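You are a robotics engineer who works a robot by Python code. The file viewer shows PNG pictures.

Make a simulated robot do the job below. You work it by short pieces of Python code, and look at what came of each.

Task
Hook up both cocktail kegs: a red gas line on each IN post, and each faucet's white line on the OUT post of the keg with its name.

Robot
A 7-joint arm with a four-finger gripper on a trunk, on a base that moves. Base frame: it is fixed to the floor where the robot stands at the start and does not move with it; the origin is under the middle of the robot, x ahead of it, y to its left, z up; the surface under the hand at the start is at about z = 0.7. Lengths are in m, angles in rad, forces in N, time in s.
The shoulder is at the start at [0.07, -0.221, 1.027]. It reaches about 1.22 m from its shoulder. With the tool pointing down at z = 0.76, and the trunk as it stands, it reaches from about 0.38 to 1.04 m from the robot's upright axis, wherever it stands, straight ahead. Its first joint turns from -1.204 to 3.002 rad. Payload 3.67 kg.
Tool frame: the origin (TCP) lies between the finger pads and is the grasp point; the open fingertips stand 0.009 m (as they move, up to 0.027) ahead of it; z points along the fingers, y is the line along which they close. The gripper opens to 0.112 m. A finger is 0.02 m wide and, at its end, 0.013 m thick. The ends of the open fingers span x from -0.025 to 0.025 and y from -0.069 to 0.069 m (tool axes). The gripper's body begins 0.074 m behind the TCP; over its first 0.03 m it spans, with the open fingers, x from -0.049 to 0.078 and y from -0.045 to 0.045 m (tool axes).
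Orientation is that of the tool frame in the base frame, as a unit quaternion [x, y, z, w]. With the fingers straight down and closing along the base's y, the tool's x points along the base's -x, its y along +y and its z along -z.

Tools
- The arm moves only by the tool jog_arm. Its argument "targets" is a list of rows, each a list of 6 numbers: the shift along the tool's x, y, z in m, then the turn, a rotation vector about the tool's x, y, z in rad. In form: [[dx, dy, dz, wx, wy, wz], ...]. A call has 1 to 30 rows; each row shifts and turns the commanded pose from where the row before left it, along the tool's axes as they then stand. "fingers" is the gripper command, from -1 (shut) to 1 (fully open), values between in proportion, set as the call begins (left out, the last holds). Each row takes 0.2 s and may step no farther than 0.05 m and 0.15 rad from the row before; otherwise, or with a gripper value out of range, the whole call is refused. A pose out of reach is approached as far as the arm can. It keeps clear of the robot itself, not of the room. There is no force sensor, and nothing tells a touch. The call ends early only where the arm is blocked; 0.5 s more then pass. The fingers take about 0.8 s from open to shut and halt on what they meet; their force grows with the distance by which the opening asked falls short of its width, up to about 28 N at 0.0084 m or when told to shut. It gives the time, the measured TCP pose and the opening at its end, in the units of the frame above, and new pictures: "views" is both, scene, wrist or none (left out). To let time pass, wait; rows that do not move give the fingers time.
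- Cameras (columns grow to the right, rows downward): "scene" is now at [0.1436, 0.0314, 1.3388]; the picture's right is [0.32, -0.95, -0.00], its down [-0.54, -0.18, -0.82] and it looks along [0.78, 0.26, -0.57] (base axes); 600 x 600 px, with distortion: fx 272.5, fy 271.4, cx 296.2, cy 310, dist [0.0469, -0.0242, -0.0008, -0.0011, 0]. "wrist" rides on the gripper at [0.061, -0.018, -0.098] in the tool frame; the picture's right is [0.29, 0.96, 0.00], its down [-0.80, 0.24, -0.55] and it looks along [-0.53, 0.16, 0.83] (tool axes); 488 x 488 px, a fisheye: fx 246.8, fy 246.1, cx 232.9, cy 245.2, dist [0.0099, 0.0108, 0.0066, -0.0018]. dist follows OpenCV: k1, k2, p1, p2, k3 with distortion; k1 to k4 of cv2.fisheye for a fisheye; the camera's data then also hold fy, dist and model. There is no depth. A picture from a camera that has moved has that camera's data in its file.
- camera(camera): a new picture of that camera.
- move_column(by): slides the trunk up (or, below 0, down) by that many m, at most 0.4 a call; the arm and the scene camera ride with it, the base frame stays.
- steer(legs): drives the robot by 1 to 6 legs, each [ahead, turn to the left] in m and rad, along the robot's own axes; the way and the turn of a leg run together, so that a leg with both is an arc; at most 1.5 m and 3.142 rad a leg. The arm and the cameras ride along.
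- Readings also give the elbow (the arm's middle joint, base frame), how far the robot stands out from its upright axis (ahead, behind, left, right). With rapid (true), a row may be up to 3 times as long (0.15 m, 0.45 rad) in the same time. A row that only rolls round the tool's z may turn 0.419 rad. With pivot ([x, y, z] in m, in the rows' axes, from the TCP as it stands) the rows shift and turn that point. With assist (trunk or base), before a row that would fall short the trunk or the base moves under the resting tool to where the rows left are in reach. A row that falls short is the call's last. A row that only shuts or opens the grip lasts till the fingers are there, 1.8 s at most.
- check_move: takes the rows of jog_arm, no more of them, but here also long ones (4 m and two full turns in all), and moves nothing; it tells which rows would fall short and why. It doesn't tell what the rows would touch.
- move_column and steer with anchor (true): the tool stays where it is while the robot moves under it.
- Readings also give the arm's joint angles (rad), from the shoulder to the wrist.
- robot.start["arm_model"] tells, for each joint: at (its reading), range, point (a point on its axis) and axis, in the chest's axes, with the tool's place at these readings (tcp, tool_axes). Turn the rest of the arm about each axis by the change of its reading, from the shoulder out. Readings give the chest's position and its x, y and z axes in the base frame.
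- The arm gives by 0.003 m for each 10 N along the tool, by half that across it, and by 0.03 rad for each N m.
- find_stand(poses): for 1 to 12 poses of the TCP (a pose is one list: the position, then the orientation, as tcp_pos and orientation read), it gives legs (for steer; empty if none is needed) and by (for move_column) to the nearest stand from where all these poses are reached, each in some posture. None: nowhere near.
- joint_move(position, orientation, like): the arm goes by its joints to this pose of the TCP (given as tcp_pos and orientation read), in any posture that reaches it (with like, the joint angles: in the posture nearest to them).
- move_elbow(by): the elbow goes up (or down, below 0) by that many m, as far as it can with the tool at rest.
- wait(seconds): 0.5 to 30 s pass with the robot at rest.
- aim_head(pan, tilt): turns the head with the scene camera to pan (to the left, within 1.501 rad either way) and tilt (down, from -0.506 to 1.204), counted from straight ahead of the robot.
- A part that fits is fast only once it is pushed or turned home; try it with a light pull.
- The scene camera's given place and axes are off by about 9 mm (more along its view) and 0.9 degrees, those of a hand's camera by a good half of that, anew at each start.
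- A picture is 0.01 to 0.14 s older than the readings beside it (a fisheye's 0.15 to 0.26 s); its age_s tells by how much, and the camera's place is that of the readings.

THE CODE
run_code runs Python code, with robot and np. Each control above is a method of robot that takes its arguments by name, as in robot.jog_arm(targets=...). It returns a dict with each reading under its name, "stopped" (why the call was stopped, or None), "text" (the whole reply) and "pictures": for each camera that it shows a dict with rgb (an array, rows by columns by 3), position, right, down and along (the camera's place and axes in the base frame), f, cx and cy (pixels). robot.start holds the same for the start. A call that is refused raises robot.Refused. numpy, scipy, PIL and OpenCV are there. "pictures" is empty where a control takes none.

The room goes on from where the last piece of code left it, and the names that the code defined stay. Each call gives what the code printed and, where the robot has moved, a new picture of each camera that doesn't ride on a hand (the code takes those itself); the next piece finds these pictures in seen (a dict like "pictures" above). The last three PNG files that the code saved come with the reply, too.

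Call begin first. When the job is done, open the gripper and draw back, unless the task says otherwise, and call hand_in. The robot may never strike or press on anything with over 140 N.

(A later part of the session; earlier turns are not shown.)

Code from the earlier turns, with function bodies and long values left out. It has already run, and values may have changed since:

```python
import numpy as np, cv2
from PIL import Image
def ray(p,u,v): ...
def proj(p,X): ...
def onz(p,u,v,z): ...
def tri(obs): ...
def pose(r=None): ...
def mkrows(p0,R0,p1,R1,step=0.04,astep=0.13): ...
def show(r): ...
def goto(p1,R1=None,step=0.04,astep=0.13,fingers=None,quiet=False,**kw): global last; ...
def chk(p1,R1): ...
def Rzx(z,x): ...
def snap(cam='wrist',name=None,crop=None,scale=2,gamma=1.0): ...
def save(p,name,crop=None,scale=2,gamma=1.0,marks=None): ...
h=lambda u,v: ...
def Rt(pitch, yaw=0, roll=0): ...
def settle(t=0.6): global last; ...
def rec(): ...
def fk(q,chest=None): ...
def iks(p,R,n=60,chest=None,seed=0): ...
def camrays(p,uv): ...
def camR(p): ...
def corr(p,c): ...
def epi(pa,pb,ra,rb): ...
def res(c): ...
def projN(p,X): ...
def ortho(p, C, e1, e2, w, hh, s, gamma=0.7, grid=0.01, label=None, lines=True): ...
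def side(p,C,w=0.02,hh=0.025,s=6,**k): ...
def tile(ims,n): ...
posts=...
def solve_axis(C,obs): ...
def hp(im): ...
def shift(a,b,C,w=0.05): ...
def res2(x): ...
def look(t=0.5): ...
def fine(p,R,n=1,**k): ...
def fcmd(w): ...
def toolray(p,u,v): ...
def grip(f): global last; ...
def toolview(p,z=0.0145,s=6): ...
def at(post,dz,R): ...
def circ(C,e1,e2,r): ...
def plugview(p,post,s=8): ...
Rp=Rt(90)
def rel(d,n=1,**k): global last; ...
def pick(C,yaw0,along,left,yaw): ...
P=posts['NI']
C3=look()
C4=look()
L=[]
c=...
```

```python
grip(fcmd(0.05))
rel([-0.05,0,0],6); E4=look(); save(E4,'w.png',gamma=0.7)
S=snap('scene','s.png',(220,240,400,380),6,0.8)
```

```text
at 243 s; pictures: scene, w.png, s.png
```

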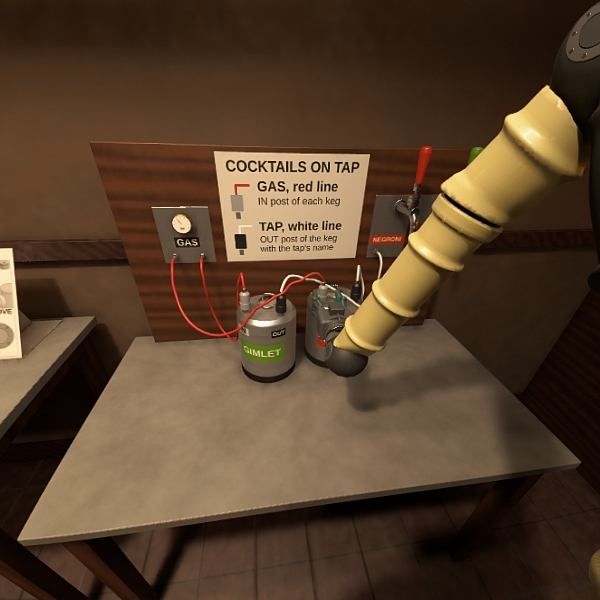

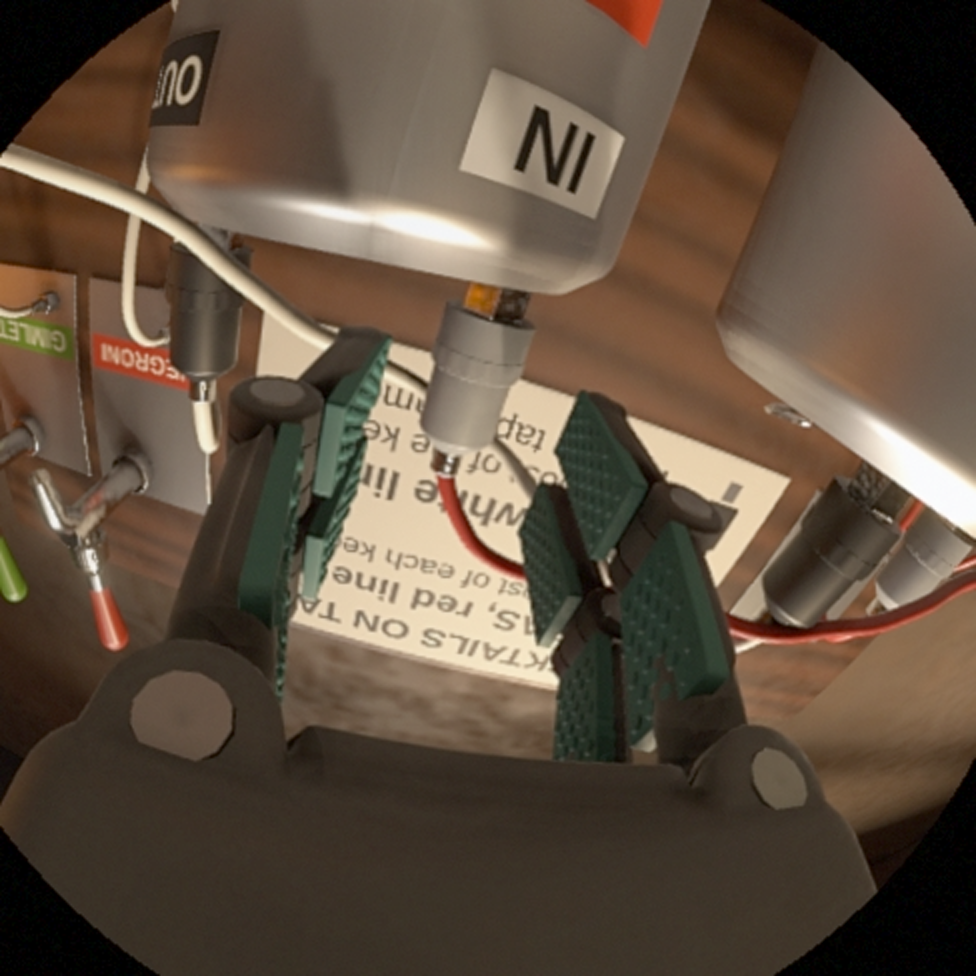

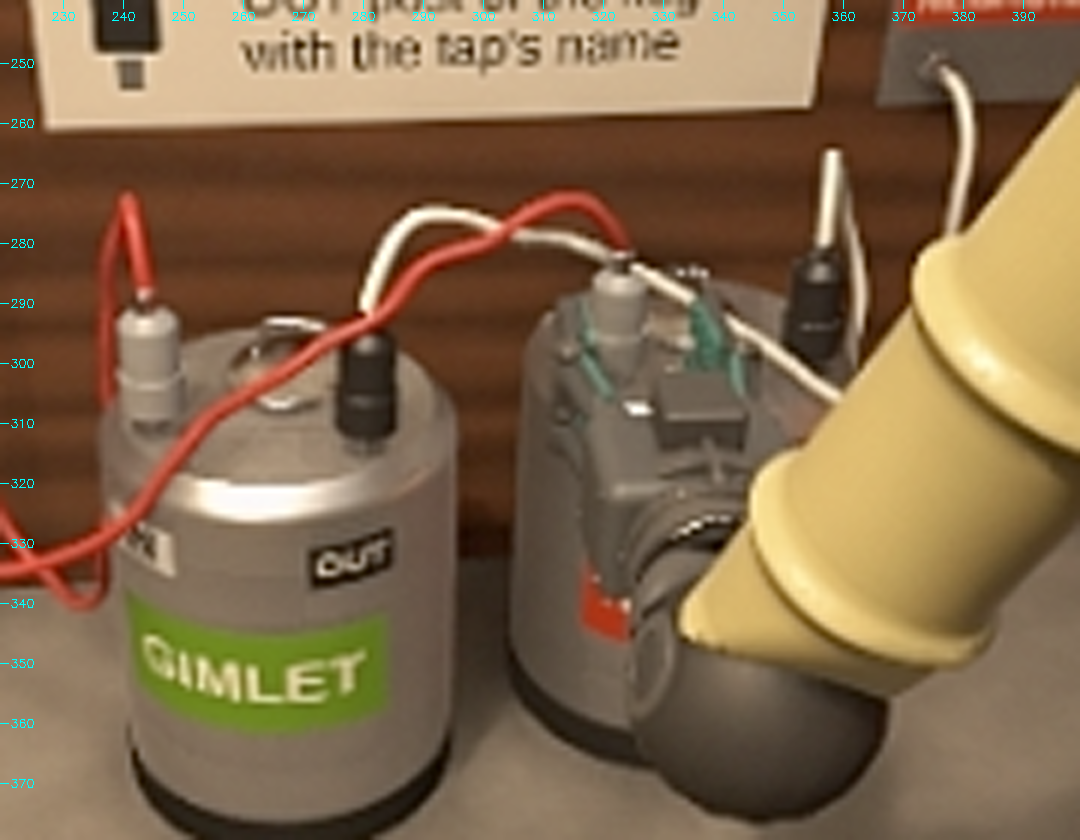

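```python
rel([-0.07,0,0],5); grip(1)
goto([0.79,0.18,1.01],Rp,quiet=True); F1=look(2)
goto([0.78,0.38,1.01],Rp,quiet=True); F2=look()
Image.fromarray(np.hstack([side(F2,posts['GI'],0.03,0.06,6,label='GIMLET IN'),side(F2,posts['GO'],0.03,0.06,6,label='GIMLET OUT'),side(F1,posts['NI'],0.03,0.06,6,label='NEGRONI IN'),side(F1,posts['NO'],0.03,0.06,6,label='NEGRONI OUT')])).save('o.png')
goto([0.74,0.2,1.02],Rt(60),quiet=True)
goto([0.60,-0.10,1.0],Rt(10))
settle(3)
S=snap('scene','s.png',(140,130,500,400),4,0.8)
```

```text
t 254.7 tcp [ 0.6051 -0.099   1.0027] z [ 0.1734  0.0022 -0.9849] x [-0.9849 -0.0018 -0.1734] open 0.1121 stopped None
   q [2.833, 1.436, 0.686, 2.21, 1.789, 1.653, -2.438] elbow [0.1919, -0.3798, 1.103] base [0.0836, 0.3559, -0.017] chest z 1.0266
at 258 s; pictures: scene, o.png, s.png
```

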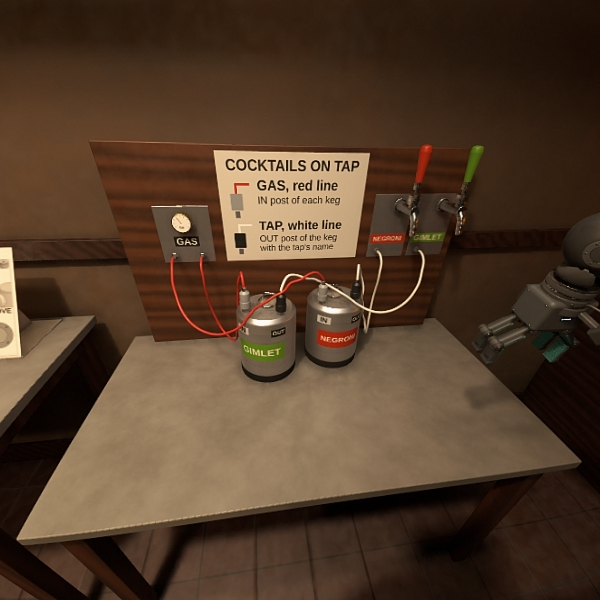

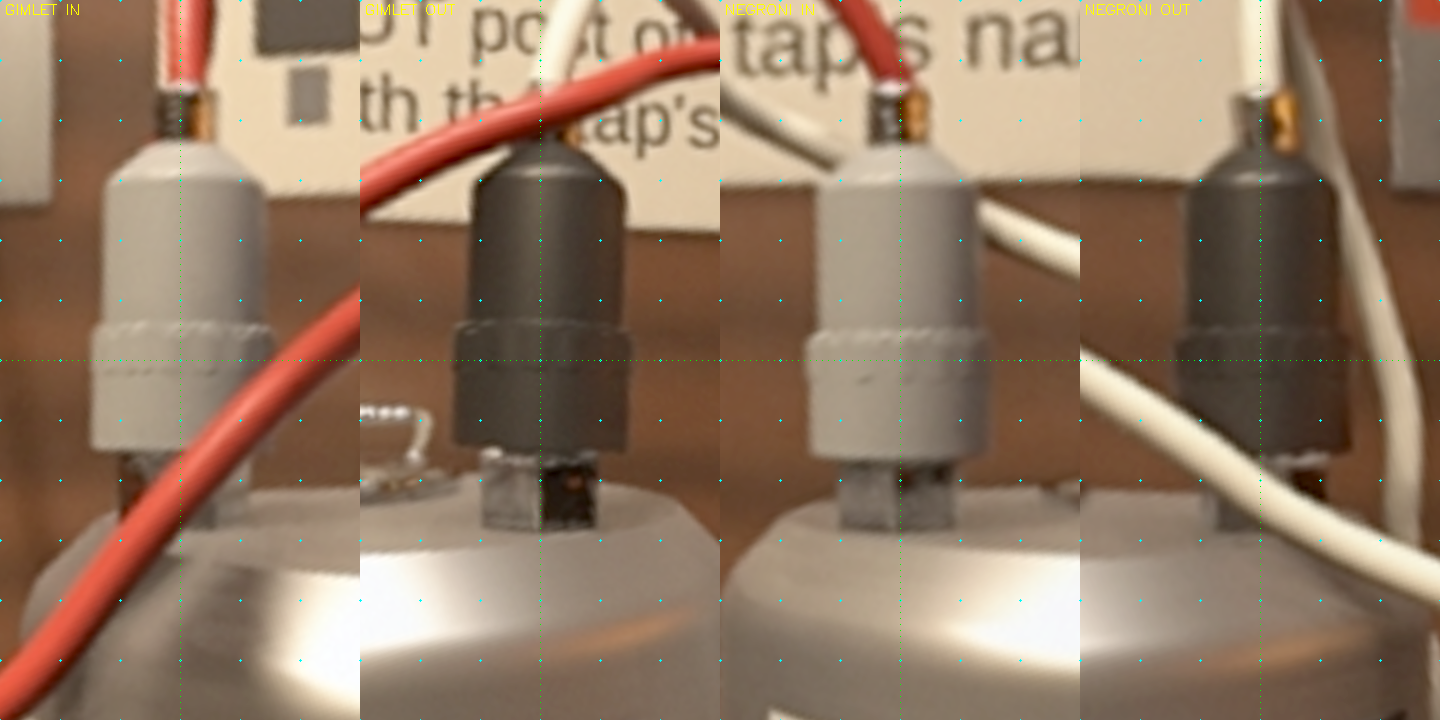

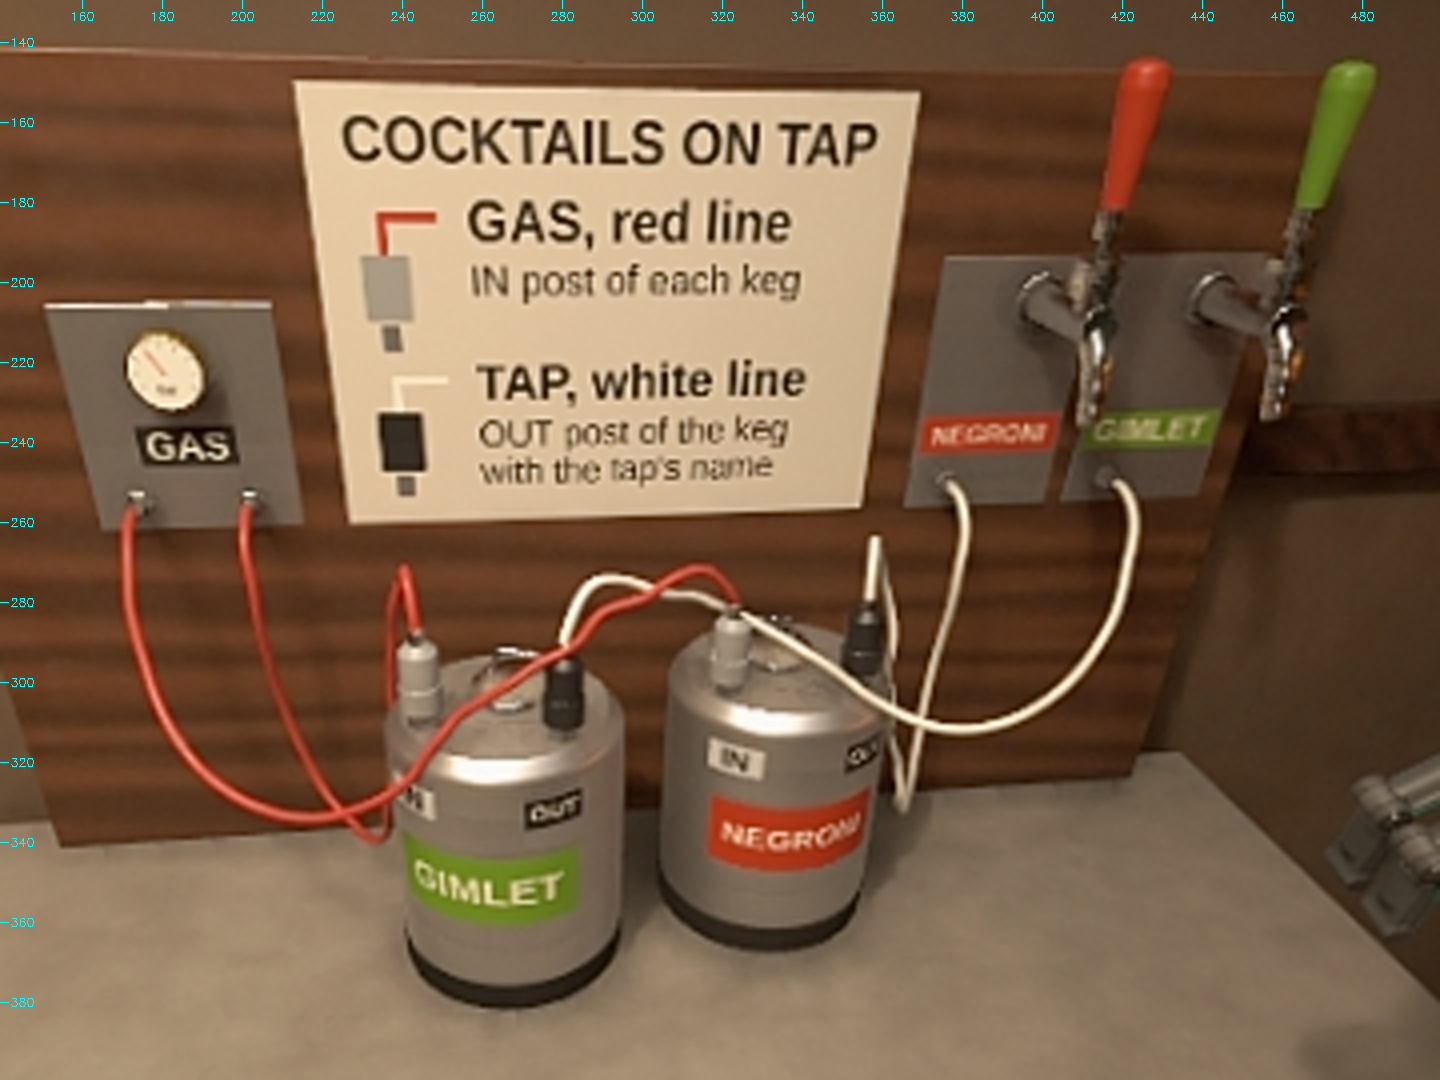

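Request:
hand_in()

```text
Handed in.
```

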